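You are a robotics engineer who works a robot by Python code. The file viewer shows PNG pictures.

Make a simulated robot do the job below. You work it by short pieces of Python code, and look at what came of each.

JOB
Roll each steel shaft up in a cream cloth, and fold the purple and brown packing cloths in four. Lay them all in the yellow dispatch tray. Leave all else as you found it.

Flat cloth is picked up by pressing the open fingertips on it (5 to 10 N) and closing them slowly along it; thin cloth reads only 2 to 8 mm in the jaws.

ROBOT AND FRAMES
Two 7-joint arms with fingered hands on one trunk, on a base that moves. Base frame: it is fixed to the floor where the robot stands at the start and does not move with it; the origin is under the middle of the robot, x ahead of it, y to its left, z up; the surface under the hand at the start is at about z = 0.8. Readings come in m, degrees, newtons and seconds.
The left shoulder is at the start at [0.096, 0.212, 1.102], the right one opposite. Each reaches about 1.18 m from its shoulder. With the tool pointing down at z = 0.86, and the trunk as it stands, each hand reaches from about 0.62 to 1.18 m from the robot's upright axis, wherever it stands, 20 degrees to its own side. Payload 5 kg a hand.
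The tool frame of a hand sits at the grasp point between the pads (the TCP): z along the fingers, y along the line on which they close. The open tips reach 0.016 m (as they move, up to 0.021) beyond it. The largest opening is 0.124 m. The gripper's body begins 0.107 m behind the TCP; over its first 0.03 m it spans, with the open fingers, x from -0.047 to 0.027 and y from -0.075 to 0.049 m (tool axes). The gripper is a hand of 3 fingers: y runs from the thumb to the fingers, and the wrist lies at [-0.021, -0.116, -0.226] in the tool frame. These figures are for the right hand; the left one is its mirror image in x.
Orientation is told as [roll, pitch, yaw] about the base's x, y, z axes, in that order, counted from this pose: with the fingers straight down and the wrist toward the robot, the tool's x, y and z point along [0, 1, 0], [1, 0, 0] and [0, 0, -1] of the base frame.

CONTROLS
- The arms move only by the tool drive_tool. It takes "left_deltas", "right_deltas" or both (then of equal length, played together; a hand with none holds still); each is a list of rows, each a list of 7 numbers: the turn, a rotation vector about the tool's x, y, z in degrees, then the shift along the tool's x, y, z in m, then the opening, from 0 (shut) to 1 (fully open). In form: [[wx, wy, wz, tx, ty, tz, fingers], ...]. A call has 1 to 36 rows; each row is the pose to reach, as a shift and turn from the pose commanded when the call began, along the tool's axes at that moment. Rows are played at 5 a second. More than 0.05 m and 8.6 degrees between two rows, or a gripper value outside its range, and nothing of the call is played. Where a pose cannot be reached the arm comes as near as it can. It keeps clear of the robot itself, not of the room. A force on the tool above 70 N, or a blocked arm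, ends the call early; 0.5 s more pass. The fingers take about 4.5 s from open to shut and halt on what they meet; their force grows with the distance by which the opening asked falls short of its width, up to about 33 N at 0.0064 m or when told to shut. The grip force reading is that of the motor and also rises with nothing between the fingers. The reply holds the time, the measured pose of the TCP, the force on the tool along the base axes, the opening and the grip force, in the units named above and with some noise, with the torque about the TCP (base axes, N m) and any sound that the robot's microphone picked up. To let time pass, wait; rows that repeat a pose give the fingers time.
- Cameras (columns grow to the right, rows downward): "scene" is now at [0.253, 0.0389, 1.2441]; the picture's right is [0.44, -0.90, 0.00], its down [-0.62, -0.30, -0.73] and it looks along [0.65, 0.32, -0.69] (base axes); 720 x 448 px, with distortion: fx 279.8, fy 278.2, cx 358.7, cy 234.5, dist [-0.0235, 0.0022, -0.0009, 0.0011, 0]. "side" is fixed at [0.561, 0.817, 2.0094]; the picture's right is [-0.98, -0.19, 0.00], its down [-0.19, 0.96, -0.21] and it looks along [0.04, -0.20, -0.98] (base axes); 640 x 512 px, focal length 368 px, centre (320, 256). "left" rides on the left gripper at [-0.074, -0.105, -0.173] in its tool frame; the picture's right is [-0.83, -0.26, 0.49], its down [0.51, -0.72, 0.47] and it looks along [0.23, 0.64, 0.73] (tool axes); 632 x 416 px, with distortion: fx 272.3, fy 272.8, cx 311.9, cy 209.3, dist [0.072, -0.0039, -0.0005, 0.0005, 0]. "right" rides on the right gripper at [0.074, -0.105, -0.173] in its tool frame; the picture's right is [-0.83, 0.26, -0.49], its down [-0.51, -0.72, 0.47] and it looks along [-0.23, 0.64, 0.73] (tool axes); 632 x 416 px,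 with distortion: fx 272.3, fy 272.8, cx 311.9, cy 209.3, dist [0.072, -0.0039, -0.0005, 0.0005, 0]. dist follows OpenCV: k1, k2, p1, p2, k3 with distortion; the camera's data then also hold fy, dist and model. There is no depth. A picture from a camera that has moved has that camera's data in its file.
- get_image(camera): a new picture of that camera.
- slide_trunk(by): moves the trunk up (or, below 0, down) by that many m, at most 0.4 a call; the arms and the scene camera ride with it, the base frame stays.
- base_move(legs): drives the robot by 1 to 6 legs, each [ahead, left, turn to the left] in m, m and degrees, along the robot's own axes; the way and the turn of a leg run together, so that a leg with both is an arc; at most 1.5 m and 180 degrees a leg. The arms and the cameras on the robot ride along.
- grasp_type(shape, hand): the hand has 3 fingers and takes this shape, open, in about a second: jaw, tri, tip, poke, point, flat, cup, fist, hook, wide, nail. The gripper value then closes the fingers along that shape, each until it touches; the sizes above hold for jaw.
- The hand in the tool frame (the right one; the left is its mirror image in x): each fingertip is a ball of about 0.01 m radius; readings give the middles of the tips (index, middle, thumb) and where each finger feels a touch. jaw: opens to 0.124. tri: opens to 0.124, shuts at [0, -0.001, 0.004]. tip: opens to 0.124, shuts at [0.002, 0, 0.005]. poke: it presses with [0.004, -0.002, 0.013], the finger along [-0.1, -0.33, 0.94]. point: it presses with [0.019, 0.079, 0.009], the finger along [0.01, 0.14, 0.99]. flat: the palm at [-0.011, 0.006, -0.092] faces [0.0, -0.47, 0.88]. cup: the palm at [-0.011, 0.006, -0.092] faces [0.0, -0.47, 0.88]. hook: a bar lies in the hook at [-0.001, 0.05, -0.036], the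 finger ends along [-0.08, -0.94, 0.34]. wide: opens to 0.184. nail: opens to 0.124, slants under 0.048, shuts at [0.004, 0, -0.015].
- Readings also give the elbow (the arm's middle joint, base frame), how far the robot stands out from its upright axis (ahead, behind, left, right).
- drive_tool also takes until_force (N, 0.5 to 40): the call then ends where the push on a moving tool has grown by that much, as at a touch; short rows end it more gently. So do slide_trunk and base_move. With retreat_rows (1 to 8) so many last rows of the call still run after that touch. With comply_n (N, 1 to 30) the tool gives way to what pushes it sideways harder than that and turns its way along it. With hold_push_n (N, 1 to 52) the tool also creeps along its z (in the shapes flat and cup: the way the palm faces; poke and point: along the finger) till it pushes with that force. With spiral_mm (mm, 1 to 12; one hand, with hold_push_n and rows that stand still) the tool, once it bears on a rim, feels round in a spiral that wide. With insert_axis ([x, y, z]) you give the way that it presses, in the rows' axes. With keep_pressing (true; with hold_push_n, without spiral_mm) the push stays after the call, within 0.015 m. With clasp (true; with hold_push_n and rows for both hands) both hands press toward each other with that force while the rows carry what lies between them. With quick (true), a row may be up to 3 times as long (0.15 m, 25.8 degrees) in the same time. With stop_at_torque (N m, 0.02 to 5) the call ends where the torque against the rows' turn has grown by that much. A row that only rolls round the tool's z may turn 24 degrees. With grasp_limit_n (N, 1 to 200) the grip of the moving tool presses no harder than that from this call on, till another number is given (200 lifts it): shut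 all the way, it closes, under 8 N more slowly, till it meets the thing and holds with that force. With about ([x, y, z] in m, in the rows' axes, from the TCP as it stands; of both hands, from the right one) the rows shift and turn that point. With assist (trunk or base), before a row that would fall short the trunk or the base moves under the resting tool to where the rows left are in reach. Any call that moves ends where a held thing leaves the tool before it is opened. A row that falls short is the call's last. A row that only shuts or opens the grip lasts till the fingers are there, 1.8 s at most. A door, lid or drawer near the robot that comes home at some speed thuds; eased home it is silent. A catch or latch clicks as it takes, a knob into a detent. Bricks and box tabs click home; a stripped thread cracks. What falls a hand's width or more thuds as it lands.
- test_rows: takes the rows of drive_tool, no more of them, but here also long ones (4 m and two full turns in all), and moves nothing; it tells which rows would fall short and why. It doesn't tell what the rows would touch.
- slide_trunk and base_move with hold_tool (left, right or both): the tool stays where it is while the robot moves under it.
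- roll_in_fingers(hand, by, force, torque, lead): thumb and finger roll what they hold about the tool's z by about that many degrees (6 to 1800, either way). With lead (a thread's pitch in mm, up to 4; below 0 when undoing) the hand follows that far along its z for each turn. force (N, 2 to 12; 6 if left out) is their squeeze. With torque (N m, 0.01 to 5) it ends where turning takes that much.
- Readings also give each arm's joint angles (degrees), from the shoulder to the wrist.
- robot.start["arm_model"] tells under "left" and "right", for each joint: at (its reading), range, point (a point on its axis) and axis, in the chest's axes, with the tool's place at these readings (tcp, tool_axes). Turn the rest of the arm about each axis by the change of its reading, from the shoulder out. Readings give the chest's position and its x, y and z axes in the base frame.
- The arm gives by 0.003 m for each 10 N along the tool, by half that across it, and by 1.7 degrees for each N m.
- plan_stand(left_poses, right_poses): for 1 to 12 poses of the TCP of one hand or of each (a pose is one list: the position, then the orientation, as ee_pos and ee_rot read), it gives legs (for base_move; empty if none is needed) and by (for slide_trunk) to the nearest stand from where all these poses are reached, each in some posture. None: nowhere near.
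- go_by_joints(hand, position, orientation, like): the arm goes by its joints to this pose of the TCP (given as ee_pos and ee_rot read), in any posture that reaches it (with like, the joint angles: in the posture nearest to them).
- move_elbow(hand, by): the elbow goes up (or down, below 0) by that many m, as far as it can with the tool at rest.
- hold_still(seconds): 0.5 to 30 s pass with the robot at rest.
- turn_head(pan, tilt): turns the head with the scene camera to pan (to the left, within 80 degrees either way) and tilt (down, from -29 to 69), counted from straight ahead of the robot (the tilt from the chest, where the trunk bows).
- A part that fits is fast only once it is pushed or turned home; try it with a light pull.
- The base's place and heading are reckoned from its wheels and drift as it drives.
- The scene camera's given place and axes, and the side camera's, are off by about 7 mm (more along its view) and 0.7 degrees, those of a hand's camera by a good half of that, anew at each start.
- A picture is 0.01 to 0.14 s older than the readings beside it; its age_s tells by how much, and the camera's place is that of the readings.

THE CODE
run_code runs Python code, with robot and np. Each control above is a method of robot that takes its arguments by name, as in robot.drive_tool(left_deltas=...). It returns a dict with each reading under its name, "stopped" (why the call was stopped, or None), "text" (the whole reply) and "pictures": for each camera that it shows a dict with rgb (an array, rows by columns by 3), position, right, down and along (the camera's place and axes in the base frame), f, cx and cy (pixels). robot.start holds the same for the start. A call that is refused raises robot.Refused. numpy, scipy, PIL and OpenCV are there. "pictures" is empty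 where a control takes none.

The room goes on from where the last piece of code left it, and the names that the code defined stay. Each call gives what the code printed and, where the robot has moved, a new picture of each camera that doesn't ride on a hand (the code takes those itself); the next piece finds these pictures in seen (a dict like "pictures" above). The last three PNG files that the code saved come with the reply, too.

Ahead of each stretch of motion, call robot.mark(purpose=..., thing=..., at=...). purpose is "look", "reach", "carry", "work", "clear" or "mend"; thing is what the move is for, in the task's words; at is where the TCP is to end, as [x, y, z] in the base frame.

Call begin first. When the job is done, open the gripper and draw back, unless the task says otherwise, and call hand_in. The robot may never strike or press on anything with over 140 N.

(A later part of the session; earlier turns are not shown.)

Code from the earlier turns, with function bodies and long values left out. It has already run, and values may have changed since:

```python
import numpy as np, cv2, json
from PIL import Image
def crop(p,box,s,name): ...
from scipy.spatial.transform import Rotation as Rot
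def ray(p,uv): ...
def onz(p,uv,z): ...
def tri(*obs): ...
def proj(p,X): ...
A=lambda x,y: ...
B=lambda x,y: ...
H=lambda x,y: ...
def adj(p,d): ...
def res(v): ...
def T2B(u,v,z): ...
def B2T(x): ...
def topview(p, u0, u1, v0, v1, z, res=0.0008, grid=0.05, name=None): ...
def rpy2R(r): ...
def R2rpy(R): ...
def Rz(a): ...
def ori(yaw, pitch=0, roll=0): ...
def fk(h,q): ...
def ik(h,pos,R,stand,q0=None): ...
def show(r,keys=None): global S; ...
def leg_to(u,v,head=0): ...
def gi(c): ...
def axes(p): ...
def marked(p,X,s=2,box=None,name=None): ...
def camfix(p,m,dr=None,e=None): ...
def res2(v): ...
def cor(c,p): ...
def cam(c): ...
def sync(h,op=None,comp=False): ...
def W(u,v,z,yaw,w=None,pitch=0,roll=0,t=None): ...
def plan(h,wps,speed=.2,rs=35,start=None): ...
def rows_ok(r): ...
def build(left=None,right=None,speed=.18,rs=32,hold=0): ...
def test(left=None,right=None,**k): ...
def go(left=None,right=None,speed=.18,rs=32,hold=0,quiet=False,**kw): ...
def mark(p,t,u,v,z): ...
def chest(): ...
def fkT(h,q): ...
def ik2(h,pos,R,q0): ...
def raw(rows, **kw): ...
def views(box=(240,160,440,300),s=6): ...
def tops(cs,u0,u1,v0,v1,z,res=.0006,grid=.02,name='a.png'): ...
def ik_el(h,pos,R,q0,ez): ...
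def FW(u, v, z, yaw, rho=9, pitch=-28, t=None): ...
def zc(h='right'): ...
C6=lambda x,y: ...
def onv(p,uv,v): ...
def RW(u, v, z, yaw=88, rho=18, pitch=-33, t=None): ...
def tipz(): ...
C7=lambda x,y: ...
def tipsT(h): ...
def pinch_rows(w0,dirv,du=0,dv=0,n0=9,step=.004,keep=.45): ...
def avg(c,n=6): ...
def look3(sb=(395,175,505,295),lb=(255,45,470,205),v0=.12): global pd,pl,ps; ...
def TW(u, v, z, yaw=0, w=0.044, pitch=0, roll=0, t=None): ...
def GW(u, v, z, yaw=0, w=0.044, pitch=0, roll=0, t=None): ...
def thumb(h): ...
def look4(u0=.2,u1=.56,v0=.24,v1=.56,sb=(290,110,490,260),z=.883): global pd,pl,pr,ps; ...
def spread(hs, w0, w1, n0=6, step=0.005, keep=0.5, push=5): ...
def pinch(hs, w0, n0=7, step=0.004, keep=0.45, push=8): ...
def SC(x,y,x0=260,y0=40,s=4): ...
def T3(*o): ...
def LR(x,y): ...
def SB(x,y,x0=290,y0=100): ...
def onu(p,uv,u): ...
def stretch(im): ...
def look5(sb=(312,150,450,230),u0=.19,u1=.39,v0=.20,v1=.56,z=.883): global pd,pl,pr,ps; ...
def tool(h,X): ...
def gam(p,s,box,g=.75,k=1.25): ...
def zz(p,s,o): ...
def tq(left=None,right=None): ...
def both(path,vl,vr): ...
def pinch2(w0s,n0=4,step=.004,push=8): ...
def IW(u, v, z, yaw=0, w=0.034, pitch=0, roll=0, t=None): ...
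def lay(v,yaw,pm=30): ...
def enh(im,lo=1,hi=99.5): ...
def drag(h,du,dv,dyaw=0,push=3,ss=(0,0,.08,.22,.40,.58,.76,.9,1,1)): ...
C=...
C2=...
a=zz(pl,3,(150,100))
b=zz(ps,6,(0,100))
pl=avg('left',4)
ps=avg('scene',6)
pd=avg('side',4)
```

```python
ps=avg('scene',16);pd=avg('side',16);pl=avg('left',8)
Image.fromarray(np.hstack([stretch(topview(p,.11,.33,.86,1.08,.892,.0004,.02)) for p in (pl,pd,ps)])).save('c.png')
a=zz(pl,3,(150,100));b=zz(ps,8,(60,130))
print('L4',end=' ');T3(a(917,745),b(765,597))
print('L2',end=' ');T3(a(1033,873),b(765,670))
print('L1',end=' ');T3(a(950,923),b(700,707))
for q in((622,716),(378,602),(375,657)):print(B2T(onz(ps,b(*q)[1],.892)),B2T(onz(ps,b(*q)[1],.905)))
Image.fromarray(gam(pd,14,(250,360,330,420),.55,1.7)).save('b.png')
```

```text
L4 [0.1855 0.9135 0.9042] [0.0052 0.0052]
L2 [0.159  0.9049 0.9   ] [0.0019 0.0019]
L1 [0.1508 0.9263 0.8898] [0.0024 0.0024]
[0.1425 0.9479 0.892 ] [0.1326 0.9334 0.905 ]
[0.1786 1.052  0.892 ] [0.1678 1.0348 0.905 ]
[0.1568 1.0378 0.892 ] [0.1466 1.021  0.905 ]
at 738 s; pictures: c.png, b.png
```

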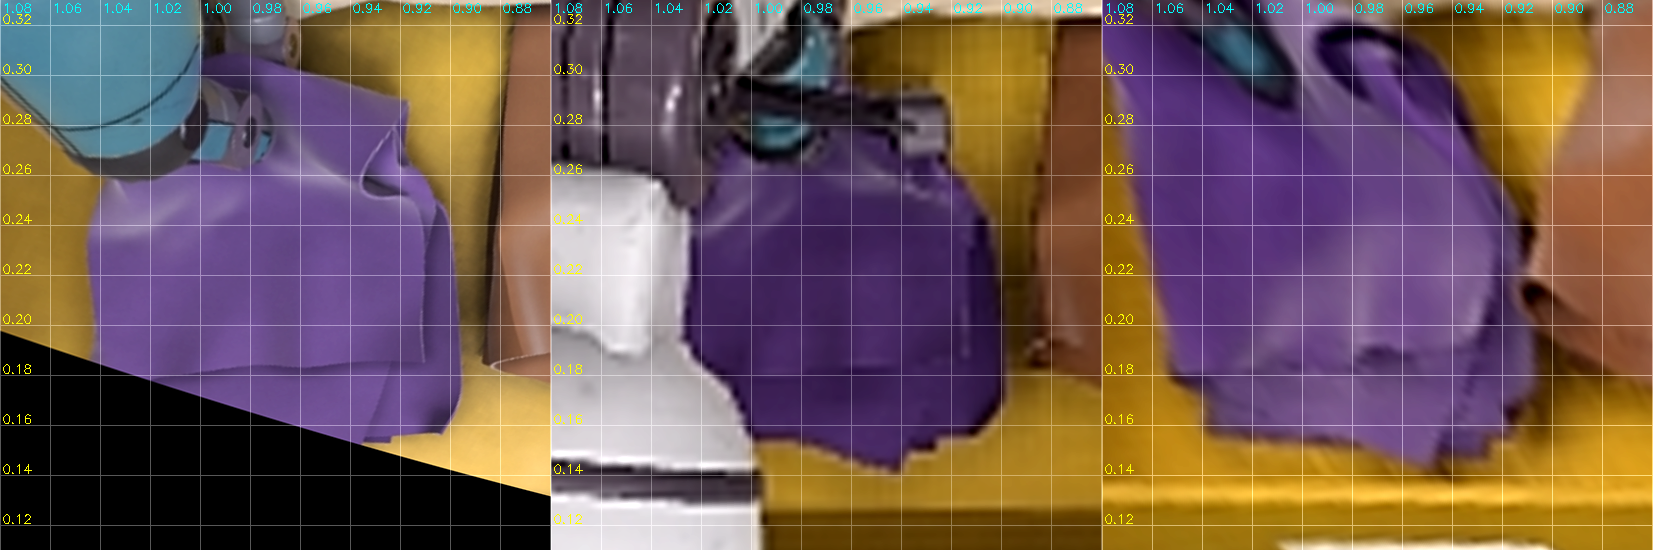

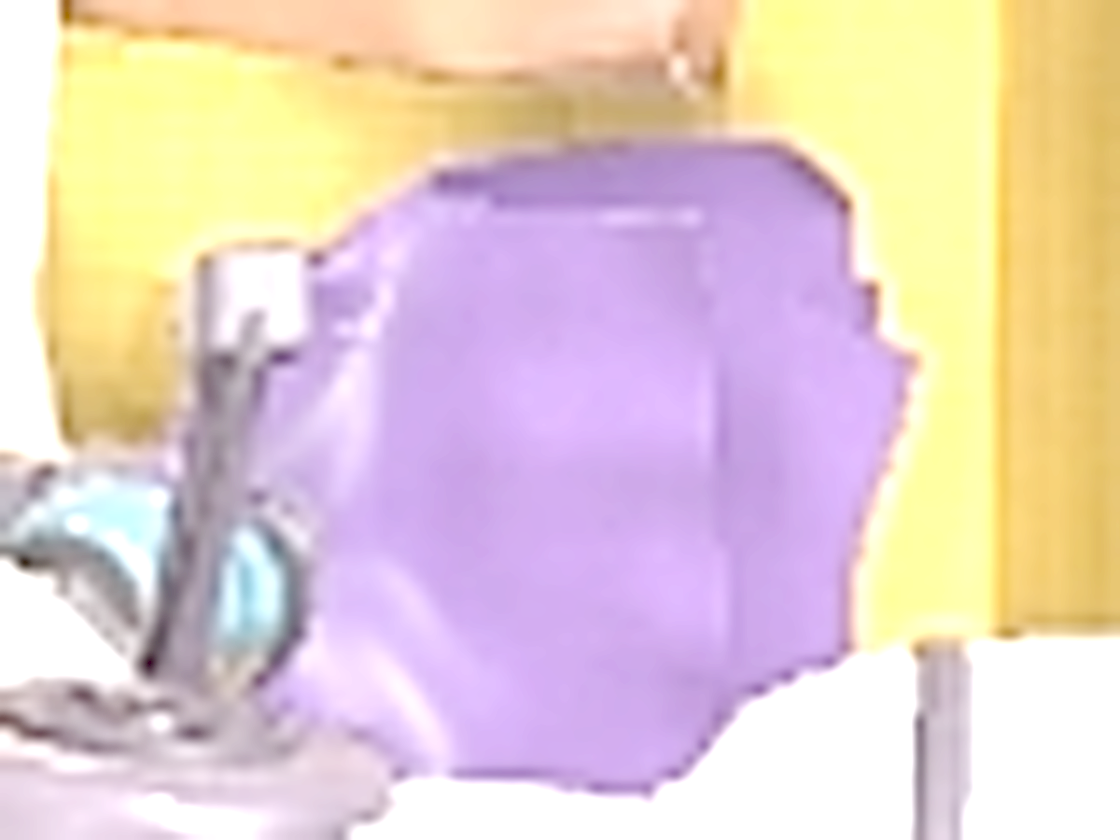

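```python
r=go([W(.279,.978,.912,0,0,25,0,t=.6)],quiet=True)
mark('clear','purple packing cloth',.28,.99,.96)
C=[GW(.288,.978,.9035,0,.028,26,t=1.2),GW(.298,.980,.923,0,.036,22,t=.7),GW(.305,.995,.955,0,.036,12,t=.8)]
r=go(C)
pl=avg('left',4);ps=avg('scene',10);pd=avg('side',10)
Image.fromarray(gam(pl,3,(150,100,632,416),.7,1.35)).save('a.png')
Image.fromarray(gam(ps,8,(60,130,240,245),.7,1.35)).save('b.png')
Image.fromarray(np.hstack([stretch(topview(p,.11,.35,.86,1.08,.895,.0004,.02)) for p in (pl,pd,ps)])).save('c.png')
```

```text
t 741.9 stopped: None
left T [0.2797 0.9954 0.9653] rot [-0.1    11.7    -0.4202] F [1.2, -0.9, -0.1] w 0.0331 gf 0.1 q [85.1, 72.2, -54.5, 83.6, 77.0, -69.6, 7.9] el [-0.2287  1.0424  1.18  ]
right T [0.2527 0.0911 1.04  ] rot [-10.1     22.2     11.5798] F [-0.1, 0.3, 0.0] w 0.0585 gf 0.0 q [126.5, 56.2, -98.5, 105.3, 79.8, -81.7, 33.8] el [-0.0886 -0.2046  1.3   ]
   left joints allow a turn about the tool's z of [100.0, -160.0]
at 742 s; pictures: scene, side, a.png, b.png, c.png
```

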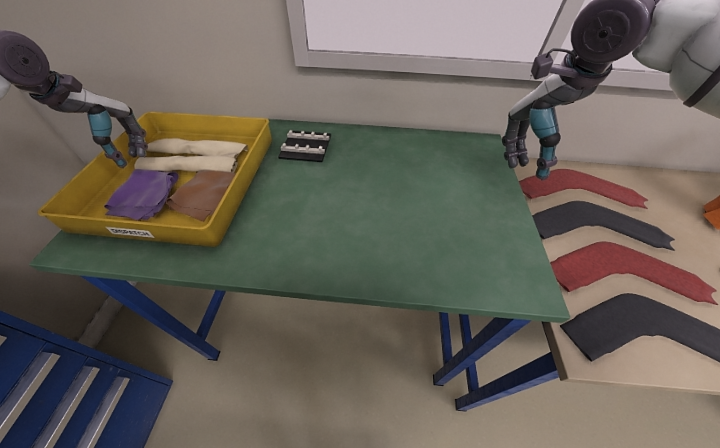

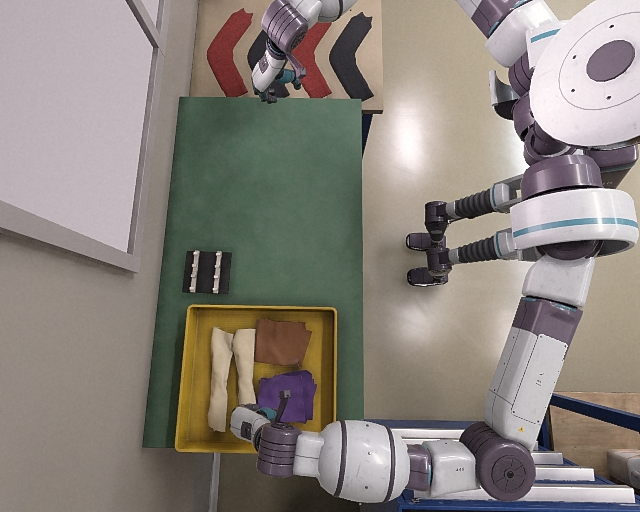

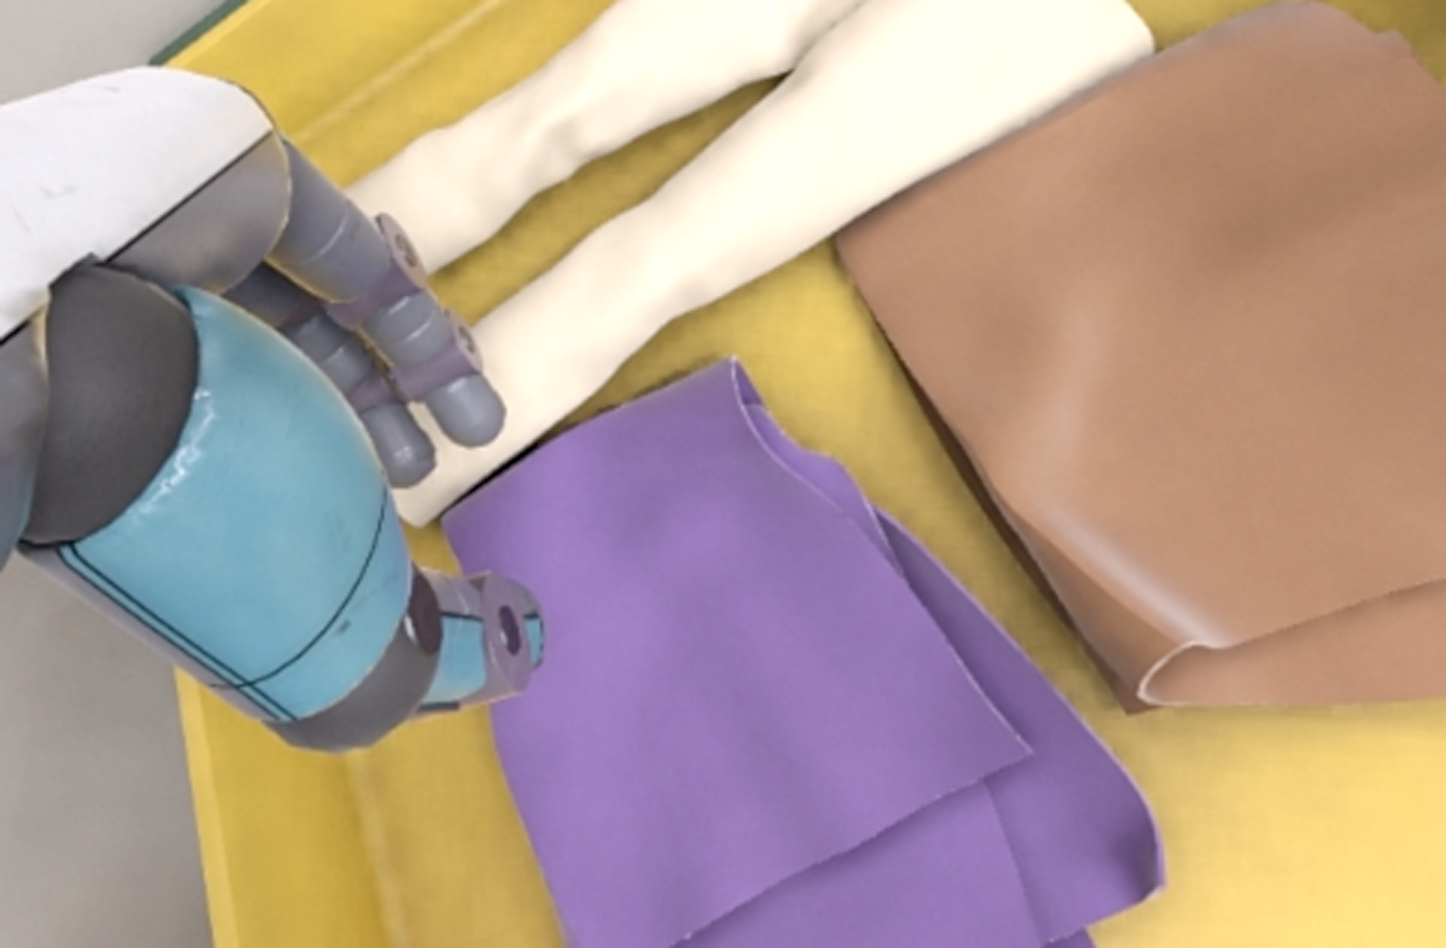

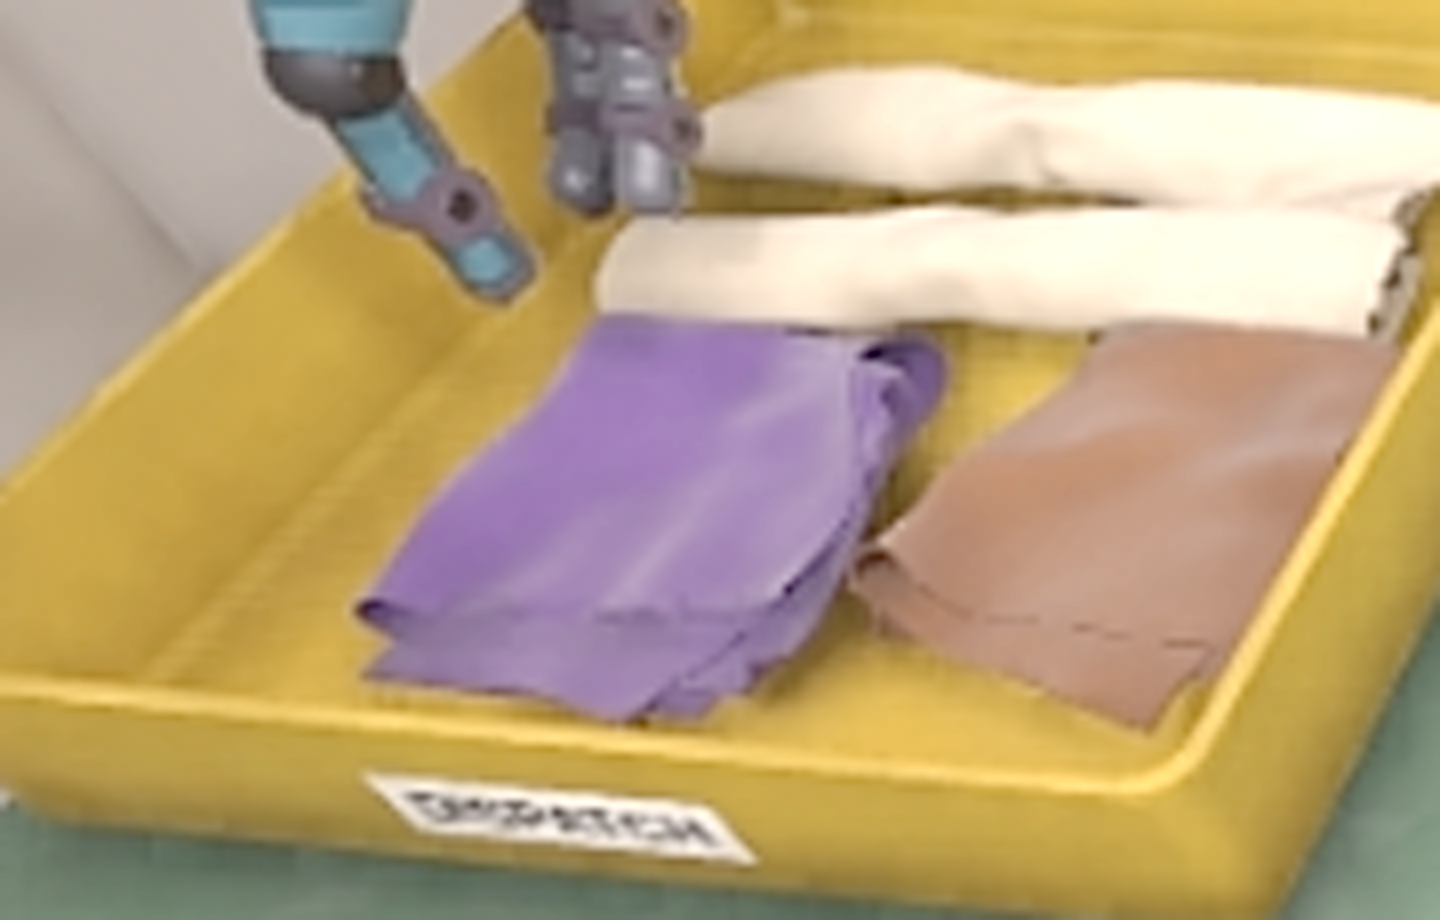

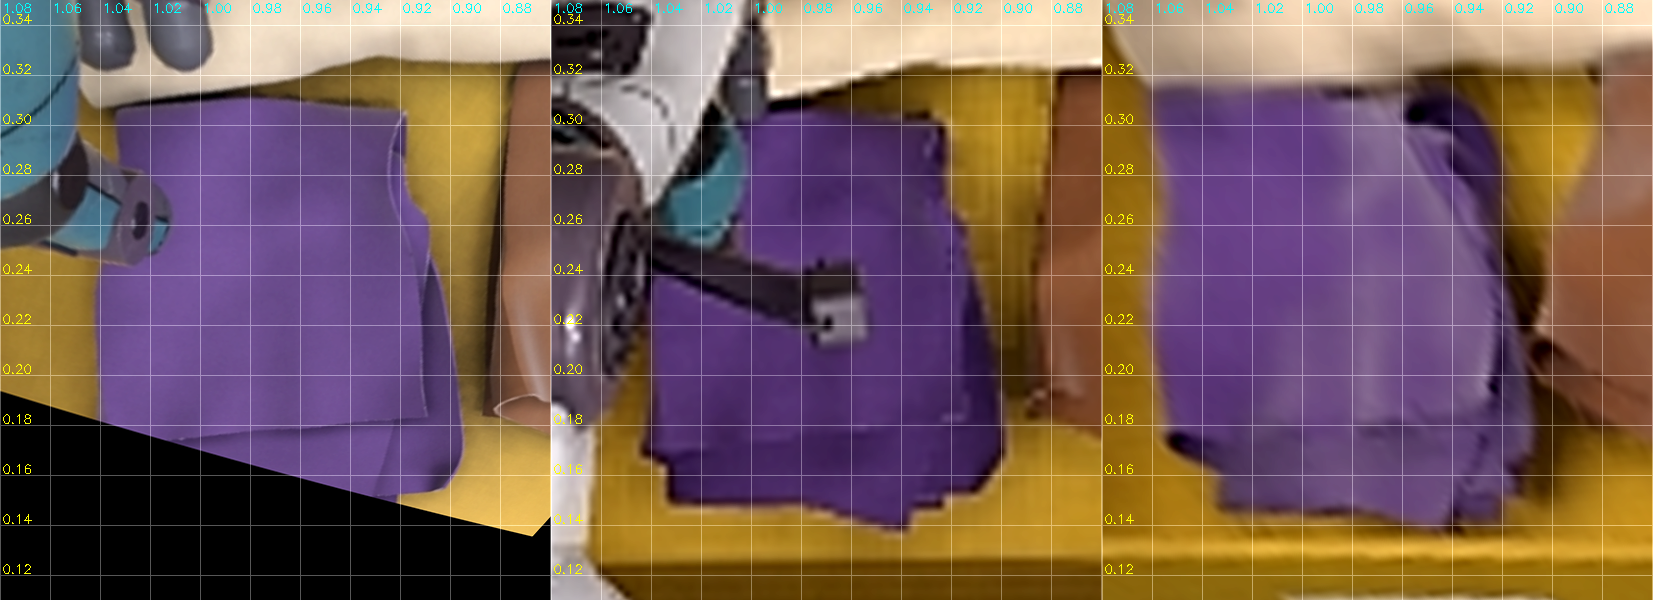

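```python
pl=avg('left',16);ps=avg('scene',24)
Image.fromarray(gam(pl,8,(360,200,540,400),.7,1.45)).save('a.png')
Image.fromarray(gam(ps,16,(135,162,190,225),.65,1.5)).save('b.png')
print(B2T(np.array(pl['position'])),B2T(np.array(ps['position'])))
```

```text
[0.2127 0.9217 1.1569] [-0.2367  0.3906  1.3923]
at 742 s; pictures: a.png, b.png
```

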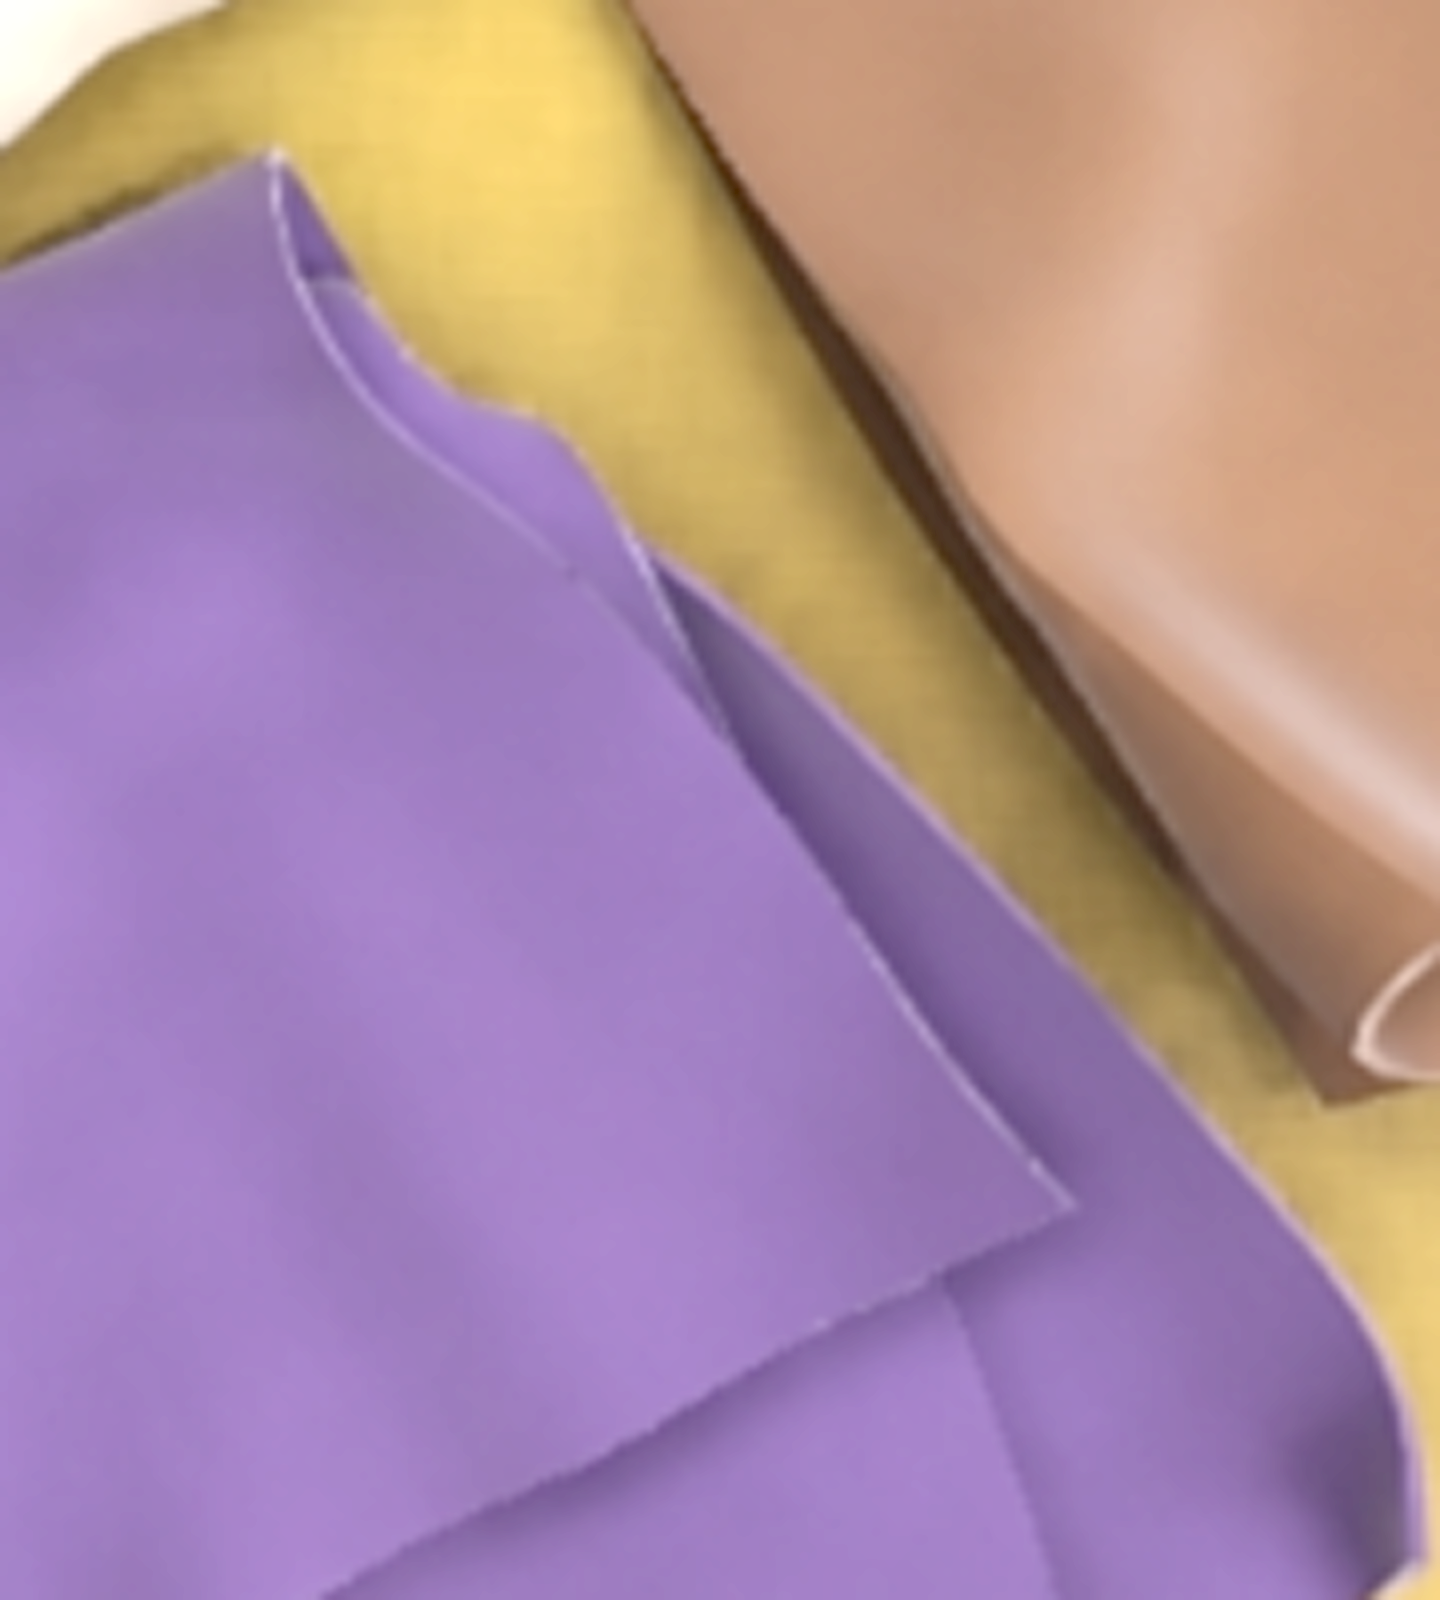

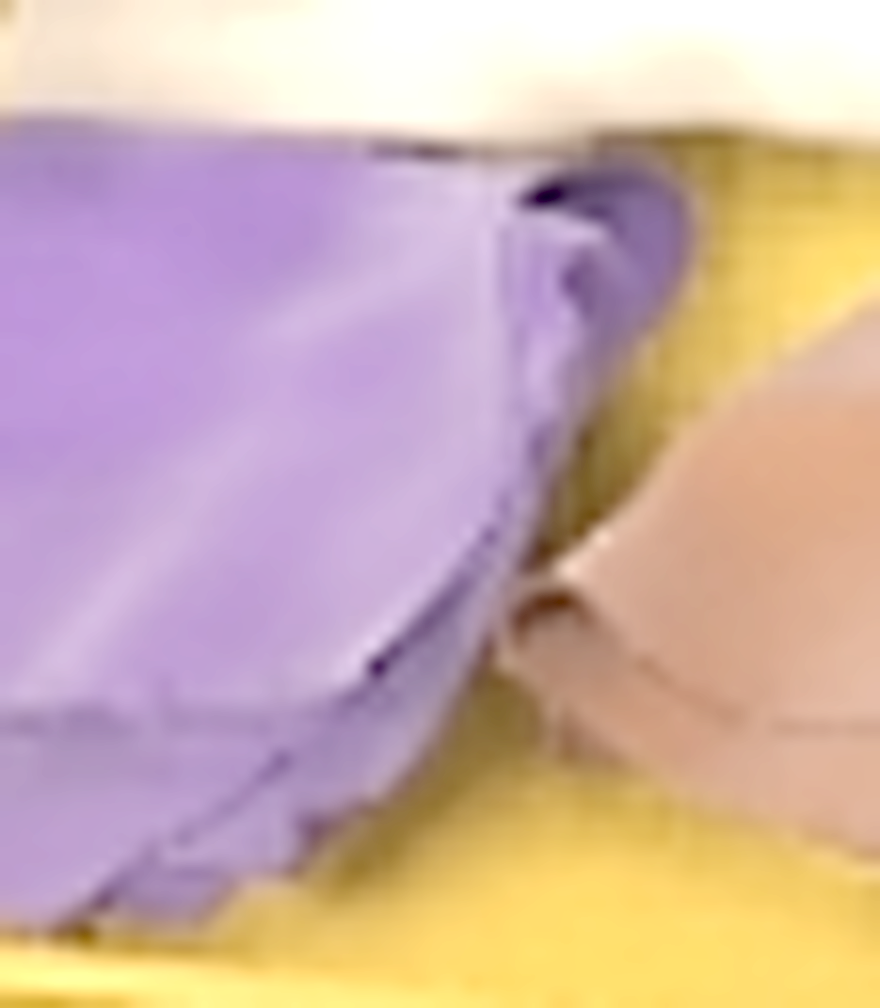

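```python
a=zz(pl,8,(360,200));b=zz(ps,16,(135,162))
def edge3(pa,curve):
    best=None
    pts=np.array(curve,float);tt=np.linspace(0,len(pts)-1,300)
    for t in tt:
        i=min(int(t),len(pts)-2);q=pts[i]+(pts[i+1]-pts[i])*(t-i)
        x,e=tri(a(*pa),b(*q))
        if best is None or max(e)<best[0]:best=(max(e),B2T(x),q)
    return best
L4=[(690,240),(670,185),(600,170),(540,185),(505,215),(505,330),(505,500),(430,595),(360,680),(335,715)]
for pa in[(275,155),(300,290),(380,420),(570,570),(730,745),(900,990),(1075,1205)]:print(pa,edge3(pa,L4))
L2=[(545,480),(520,560),(470,680),(410,780),(340,820),(290,870)]
for pa in[(660,560),(900,790),(1200,1110),(1370,1340),(1420,1550)]:print(pa,edge3(pa,L2))
```

```text
(275, 155) (0.0029061838538406103, array([0.2978, 0.9201, 0.908 ]), array([670.1338, 185.3679]))
(300, 290) (3.622487733807741e-05, array([0.2817, 0.9239, 0.9203]), array([575.5184, 176.1204]))
(380, 420) (4.985117932644891e-05, array([0.2647, 0.9239, 0.9255]), array([505.    , 218.8462]))
(570, 570) (4.6348473220343856e-05, array([0.2453, 0.9162, 0.9202]), array([505.    , 329.6154]))
(730, 745) (5.764680435999442e-05, array([0.2267, 0.9124, 0.9085]), array([505.   , 467.592]))
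(900, 990) (4.822253232423855e-05, array([0.2035, 0.9117, 0.9061]), array([440.2843, 581.9732]))
(1075, 1205) (6.046035684922274e-05, array([0.185 , 0.9099, 0.9086]), array([378.495 , 657.5418]))
(660, 560) (0.006732097609512499, array([0.2398, 0.9116, 0.8991]), array([545., 480.]))
(900, 790) (9.203738437652485e-06, array([0.2178, 0.902 , 0.9092]), array([536.2207, 508.0936]))
(1200, 1110) (5.335246996368987e-05, array([0.1879, 0.8969, 0.9063]), array([478.0268, 660.7358]))
(1370, 1340) (4.704192836421979e-05, array([0.1702, 0.8965, 0.9044]), array([425.4515, 754.2475]))
(1420, 1550) (1.4627914212453279e-05, array([0.1575, 0.9028, 0.9035]), array([343.7458, 817.8595]))
at 742 s; pictures: none, as the robot has not moved
```

```python
from scipy.optimize import brentq
def tipsL(w): return np.array([-.009,w/2+.010,.0045]),np.array([.016,w/2+.010,.005]),np.array([.0005,-(w/2+.011),.004])
def AB(A,B,roll,t=None):
    # left hand: index tip at A, thumb tip at B (bench coords), rolled about their line
    A=T2B(*A);B=T2B(*B);D=np.linalg.norm(A-B)
    w=brentq(lambda w:np.linalg.norm(tipsL(w)[0]-tipsL(w)[2])-D,-.015,.124)
    i,m,th=tipsL(w);e=(i-th)/D;z=np.array([0,0,1.]);z=z-e*(z@e);z/=np.linalg.norm(z);Ft=np.column_stack([e,z,np.cross(e,z)])
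    E=(A-B)/D;Z=np.array([0,0,-1.]);Z=Z-E*(Z@E);Z/=np.linalg.norm(Z);Z=Rot.from_rotvec(E*np.radians(roll)).apply(Z)
    Rr=np.column_stack([E,Z,np.cross(E,Z)])@Ft.T
    return dict(p=A-Rr@i,R=Rr,o=w/.124,t=t)
for rl in(-18,18):
    d_=AB((.226,.899,.897),(.192,.915,.897),rl);print(rl,d_['o']*.124,[B2T(d_['p']+d_['R']@x) for x in tipsL(d_['o']*.124)],B2T(d_['p']))
C=[W(.245,.945,.965,-8,.022,4,10,t=1.0),AB((.226,.899,.926),(.192,.915,.926),18,t=1.1)]
print(tq(C),tq(C+[AB((.226,.899,.897),(.192,.915,.897),18,t=1),AB((.226,.899,.897),(.163,.918,.897),18,t=1)]))
```

```text
-18 0.015352441458587041 [array([0.226, 0.899, 0.897]), array([0.23  , 0.9223, 0.889 ]), array([0.192, 0.915, 0.897])] [0.2107 0.9121 0.8997]
18 0.015352441458587041 [array([0.226, 0.899, 0.897]), array([0.2302, 0.9227, 0.9039]), array([0.192, 0.915, 0.897])] [0.2096 0.9097 0.9023]
11 every row is in reach 21 every row is in reach
at 742 s; pictures: scene, side
```

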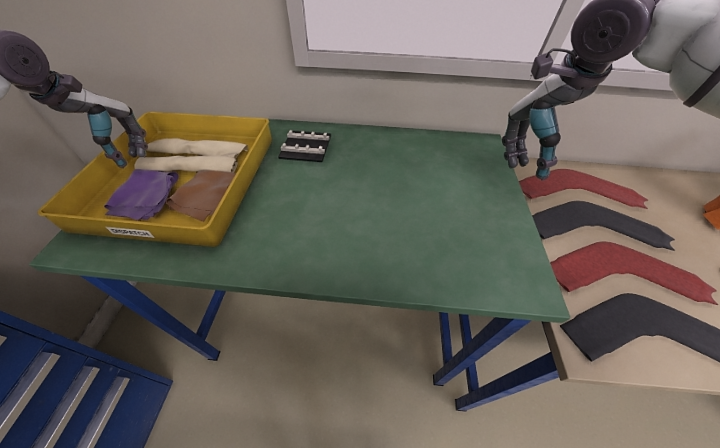

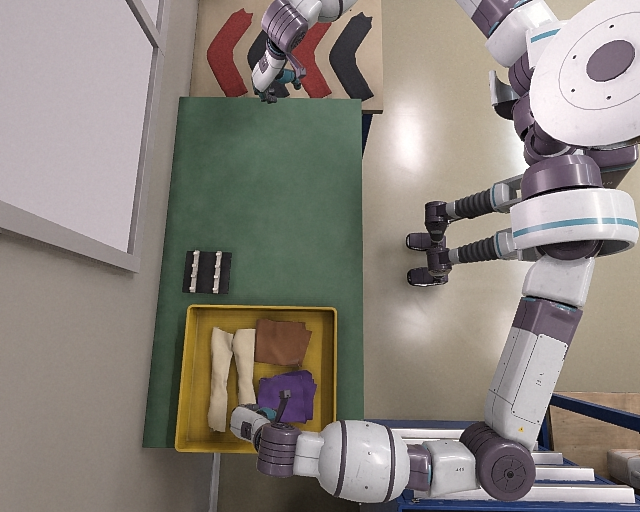

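```python
mark('work','purple packing cloth',.195,.912,.902)
C=[W(.245,.947,.968,-10,.022,4,8,t=1.0),AB((.222,.905,.926),(.191,.917,.926),18,t=1.1)]
r=go(C,hold=1)
print(tipsT('left'))
pl=avg('left',8);ps=avg('scene',10)
Image.fromarray(gam(pl,7,(250,190,450,380),.7,1.45)).save('a.png')
Image.fromarray(gam(ps,14,(120,150,205,228),.65,1.5)).save('b.png')
```

```text
t 744.6 stopped: None
left T [0.2076 0.9141 0.9305] rot [16.6    -5.8    -5.6202] F [0.4, -0.8, 0.1] w 0.0106 gf 0.1 q [71.8, 85.7, -58.0, 116.2, 42.8, -50.8, 36.8] el [-0.3286  1.0695  1.2191]
right T [0.2534 0.0911 1.0395] rot [-10.1     22.2     11.5798] F [0.2, 0.3, 0.1] w 0.0585 gf 0.1 q [126.5, 56.2, -98.5, 105.3, 79.8, -81.7, 33.8] el [-0.0886 -0.2046  1.3   ]
   left joints allow a turn about the tool's z of [200.0, -90.0]
[[0.2223 0.9059 0.925 ]
 [0.2244 0.9283 0.9317]
 [0.1926 0.917  0.9263]]
at 745 s; pictures: scene, side, a.png, b.png
```

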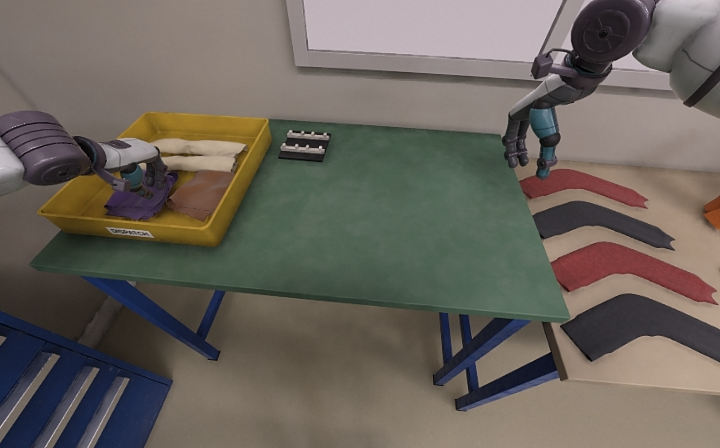

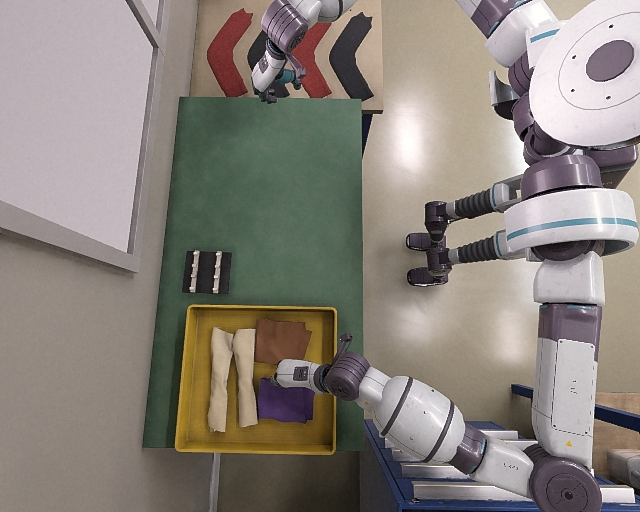

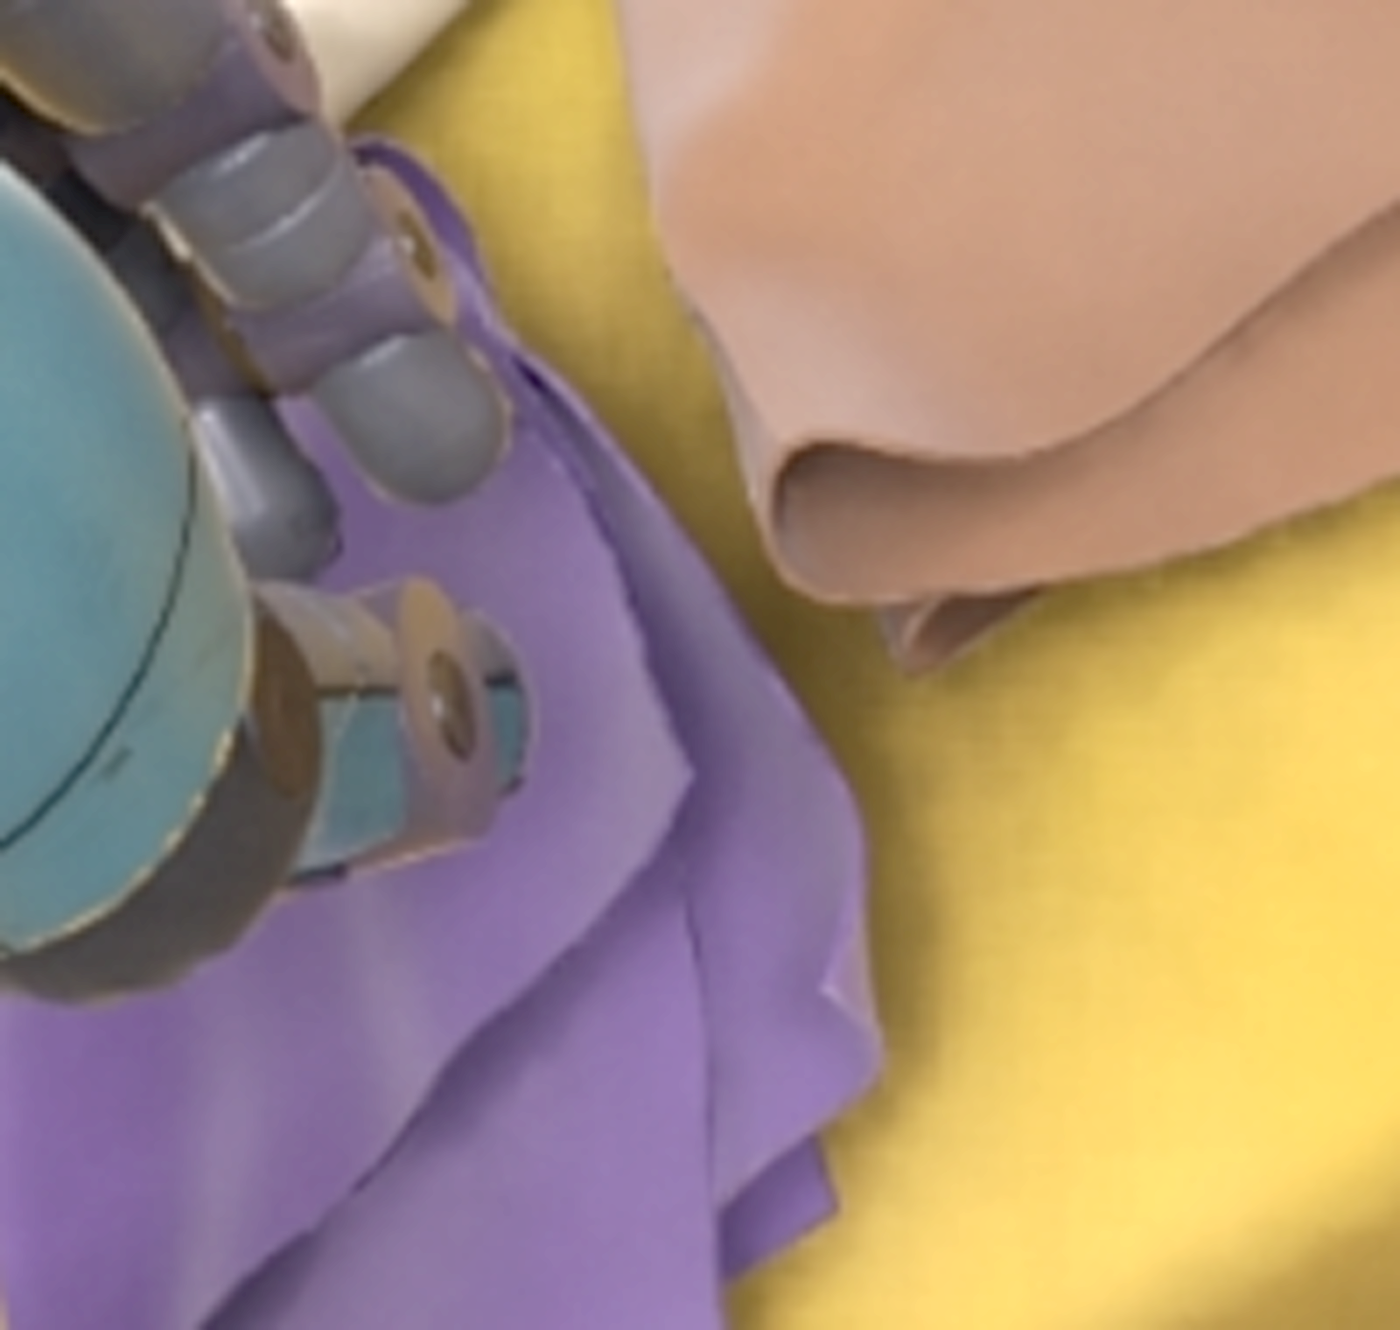

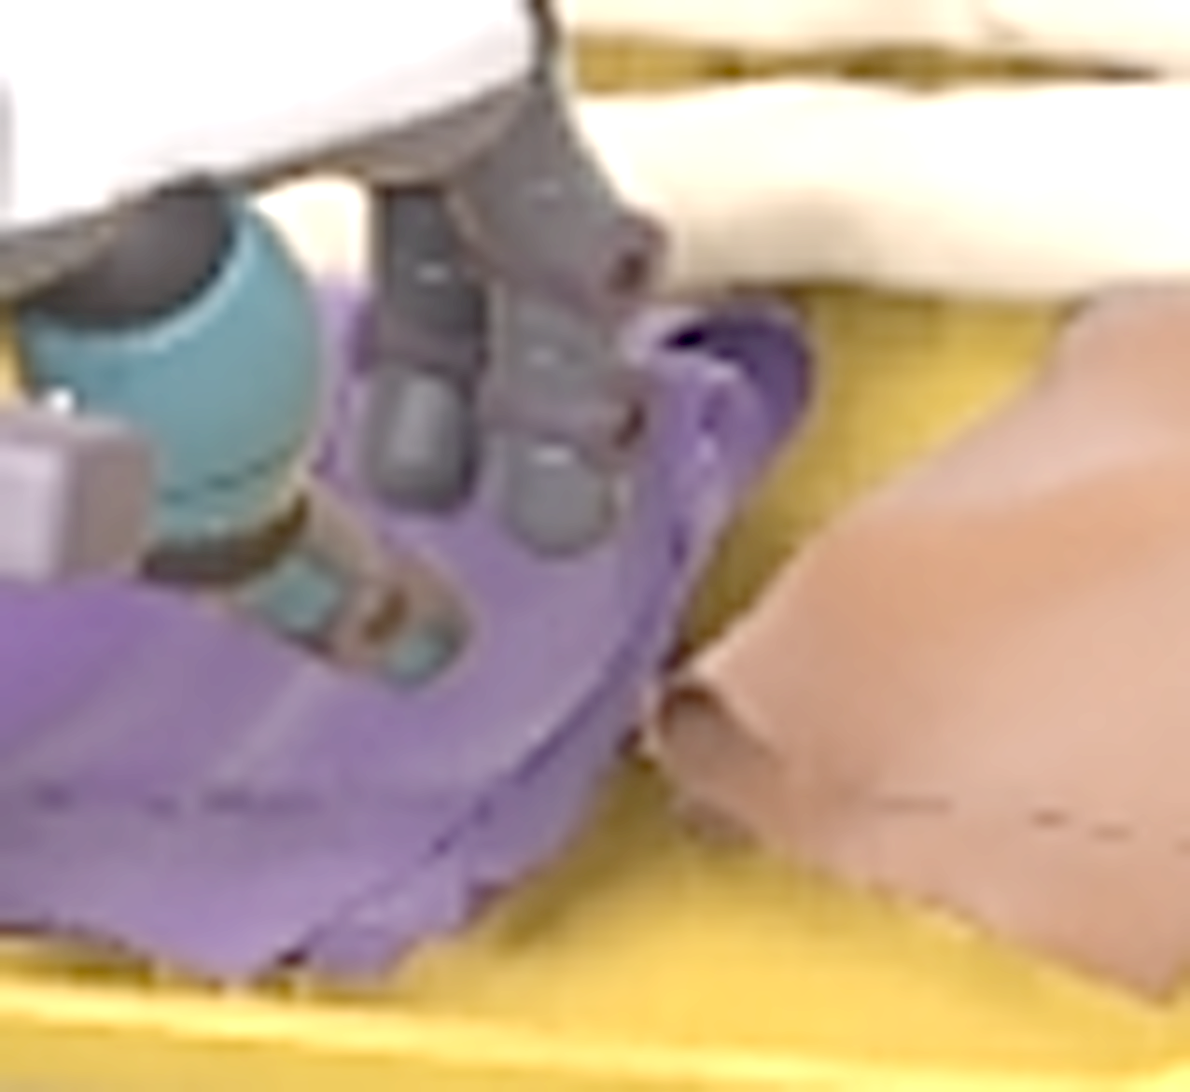

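```python
a2=zz(pl,7,(250,190));b2=zz(ps,14,(120,150))
tp=tipsT('left')
for i,q in((0,(435,430)),(2,(455,700))):
    print('tip',tp[i],(proj(pl,T2B(*tp[i])[None])[0]-np.array([250,190])+.5)*7,B2T(onz(pl,a2(*q)[1],tp[i][2])))
# old view (a) straight from above against the new oblique one
print('L4 corner',end=' ');T3(a(1075,1205),a2(693,773))
print('L2 tip',end=' ');T3(a(1420,1550),a2(823,990))
print('brown low corner',end=' ');T3(a(1325,1105),a2(915,675))
def edge4(pa,curve):
    best=None;pts=np.array(curve,float)
    for t in np.linspace(0,len(pts)-1,400):
        i=min(int(t),len(pts)-2);q=pts[i]+(pts[i+1]-pts[i])*(t-i);x,e=tri(a(*pa),a2(*q))
        if best is None or max(e)<best[0]:best=(round(max(e),4),B2T(x),q.round())
    return best
for pa in[(730,745),(900,990),(1000,1120)]:print('L4',edge4(pa,[(520,425),(580,500),(625,580),(650,680),(693,773)]))
for pa in[(780,660),(900,790),(1050,945),(1200,1110)]:print('L2',edge4(pa,[(520,350),(600,420),(700,550),(790,690),(850,790),(868,900)]))
for pa in[(955,1310),(1000,1440),(1050,1590)]:print('L3',edge4(pa,[(680,850),(700,950),(712,1100),(720,1300)]))
```

```text
tip [0.2223 0.9059 0.925 ] [444.0869 426.7726] [0.2229 0.9072 0.925 ]
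tip [0.1926 0.917  0.9263] [439.6208 695.8297] [0.1907 0.9151 0.9263]
L4 corner [0.1842 0.9091 0.8982] [0.0004 0.0004]
L2 tip [0.1566 0.9027 0.9005] [0.0003 0.0003]
brown low corner [0.1835 0.8856 0.8864] [0.0006 0.0006]
L4 (0.0, array([0.2276, 0.9118, 0.8939]), array([579., 499.]))
L4 (0.0, array([0.2031, 0.9113, 0.8944]), array([643., 653.]))
L4 (0.0, array([0.1913, 0.9104, 0.896 ]), array([674., 732.]))
L2 (0.0, array([0.2326, 0.9032, 0.8952]), array([604., 425.]))
L2 (0.0, array([0.2181, 0.9008, 0.8936]), array([664., 503.]))
L2 (0.0, array([0.202 , 0.8978, 0.8939]), array([728., 593.]))
L2 (0.0, array([0.1867, 0.8957, 0.8941]), array([792., 693.]))
L3 (0.0, array([0.1786, 0.9229, 0.8867]), array([692., 911.]))
L3 (0.0, array([0.169 , 0.9258, 0.8869]), array([ 705., 1008.]))
L3 (0.0, array([0.1588, 0.929 , 0.8879]), array([ 713., 1118.]))
at 745 s; pictures: none, as the robot has not moved
```

```python
r=go([AB((.2215,.9035,.908),(.190,.9155,.9075),18,t=.7),AB((.2215,.9035,.890),(.190,.9155,.8895),18,t=.9)],until_force=2.5)
print(tipsT('left'),r.get('left_touch'))
pl=avg('left',4)
Image.fromarray(gam(pl,7,(250,190,450,380),.7,1.45)).save('a.png')
```

```text
t 746.7 stopped: stopped in row 8 (left hand): the force on the tool changed by as much as was asked; the commanded pose now lies on the row's line, as far along as the tool got
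left T [0.2064 0.9126 0.9036] rot [16.7    -6.3    -5.6202] F [0.3, -0.4, 1.0] w 0.0121 gf 0.1 q [69.5, 85.0, -58.9, 115.7, 38.8, -48.7, 39.7] el [-0.3256  1.0688  1.212 ]
right T [0.2532 0.0911 1.0396] rot [-10.1     22.2     11.5798] F [0.3, 0.5, 0.0] w 0.0585 gf 0.0 q [126.5, 56.2, -98.5, 105.3, 79.8, -81.7, 33.8] el [-0.0886 -0.2046  1.3   ]
   left joints allow a turn about the tool's z of [200.0, -90.0]
   stopped in row 8 (left hand) the force on the tool changed by as much as was asked; the commanded pose now lies on the row's line, as far along as the tool got
[[0.2211 0.9044 0.8982]
 [0.2231 0.9268 0.905 ]
 [0.1915 0.9152 0.8986]] None
at 747 s; pictures: scene, side, a.png
```

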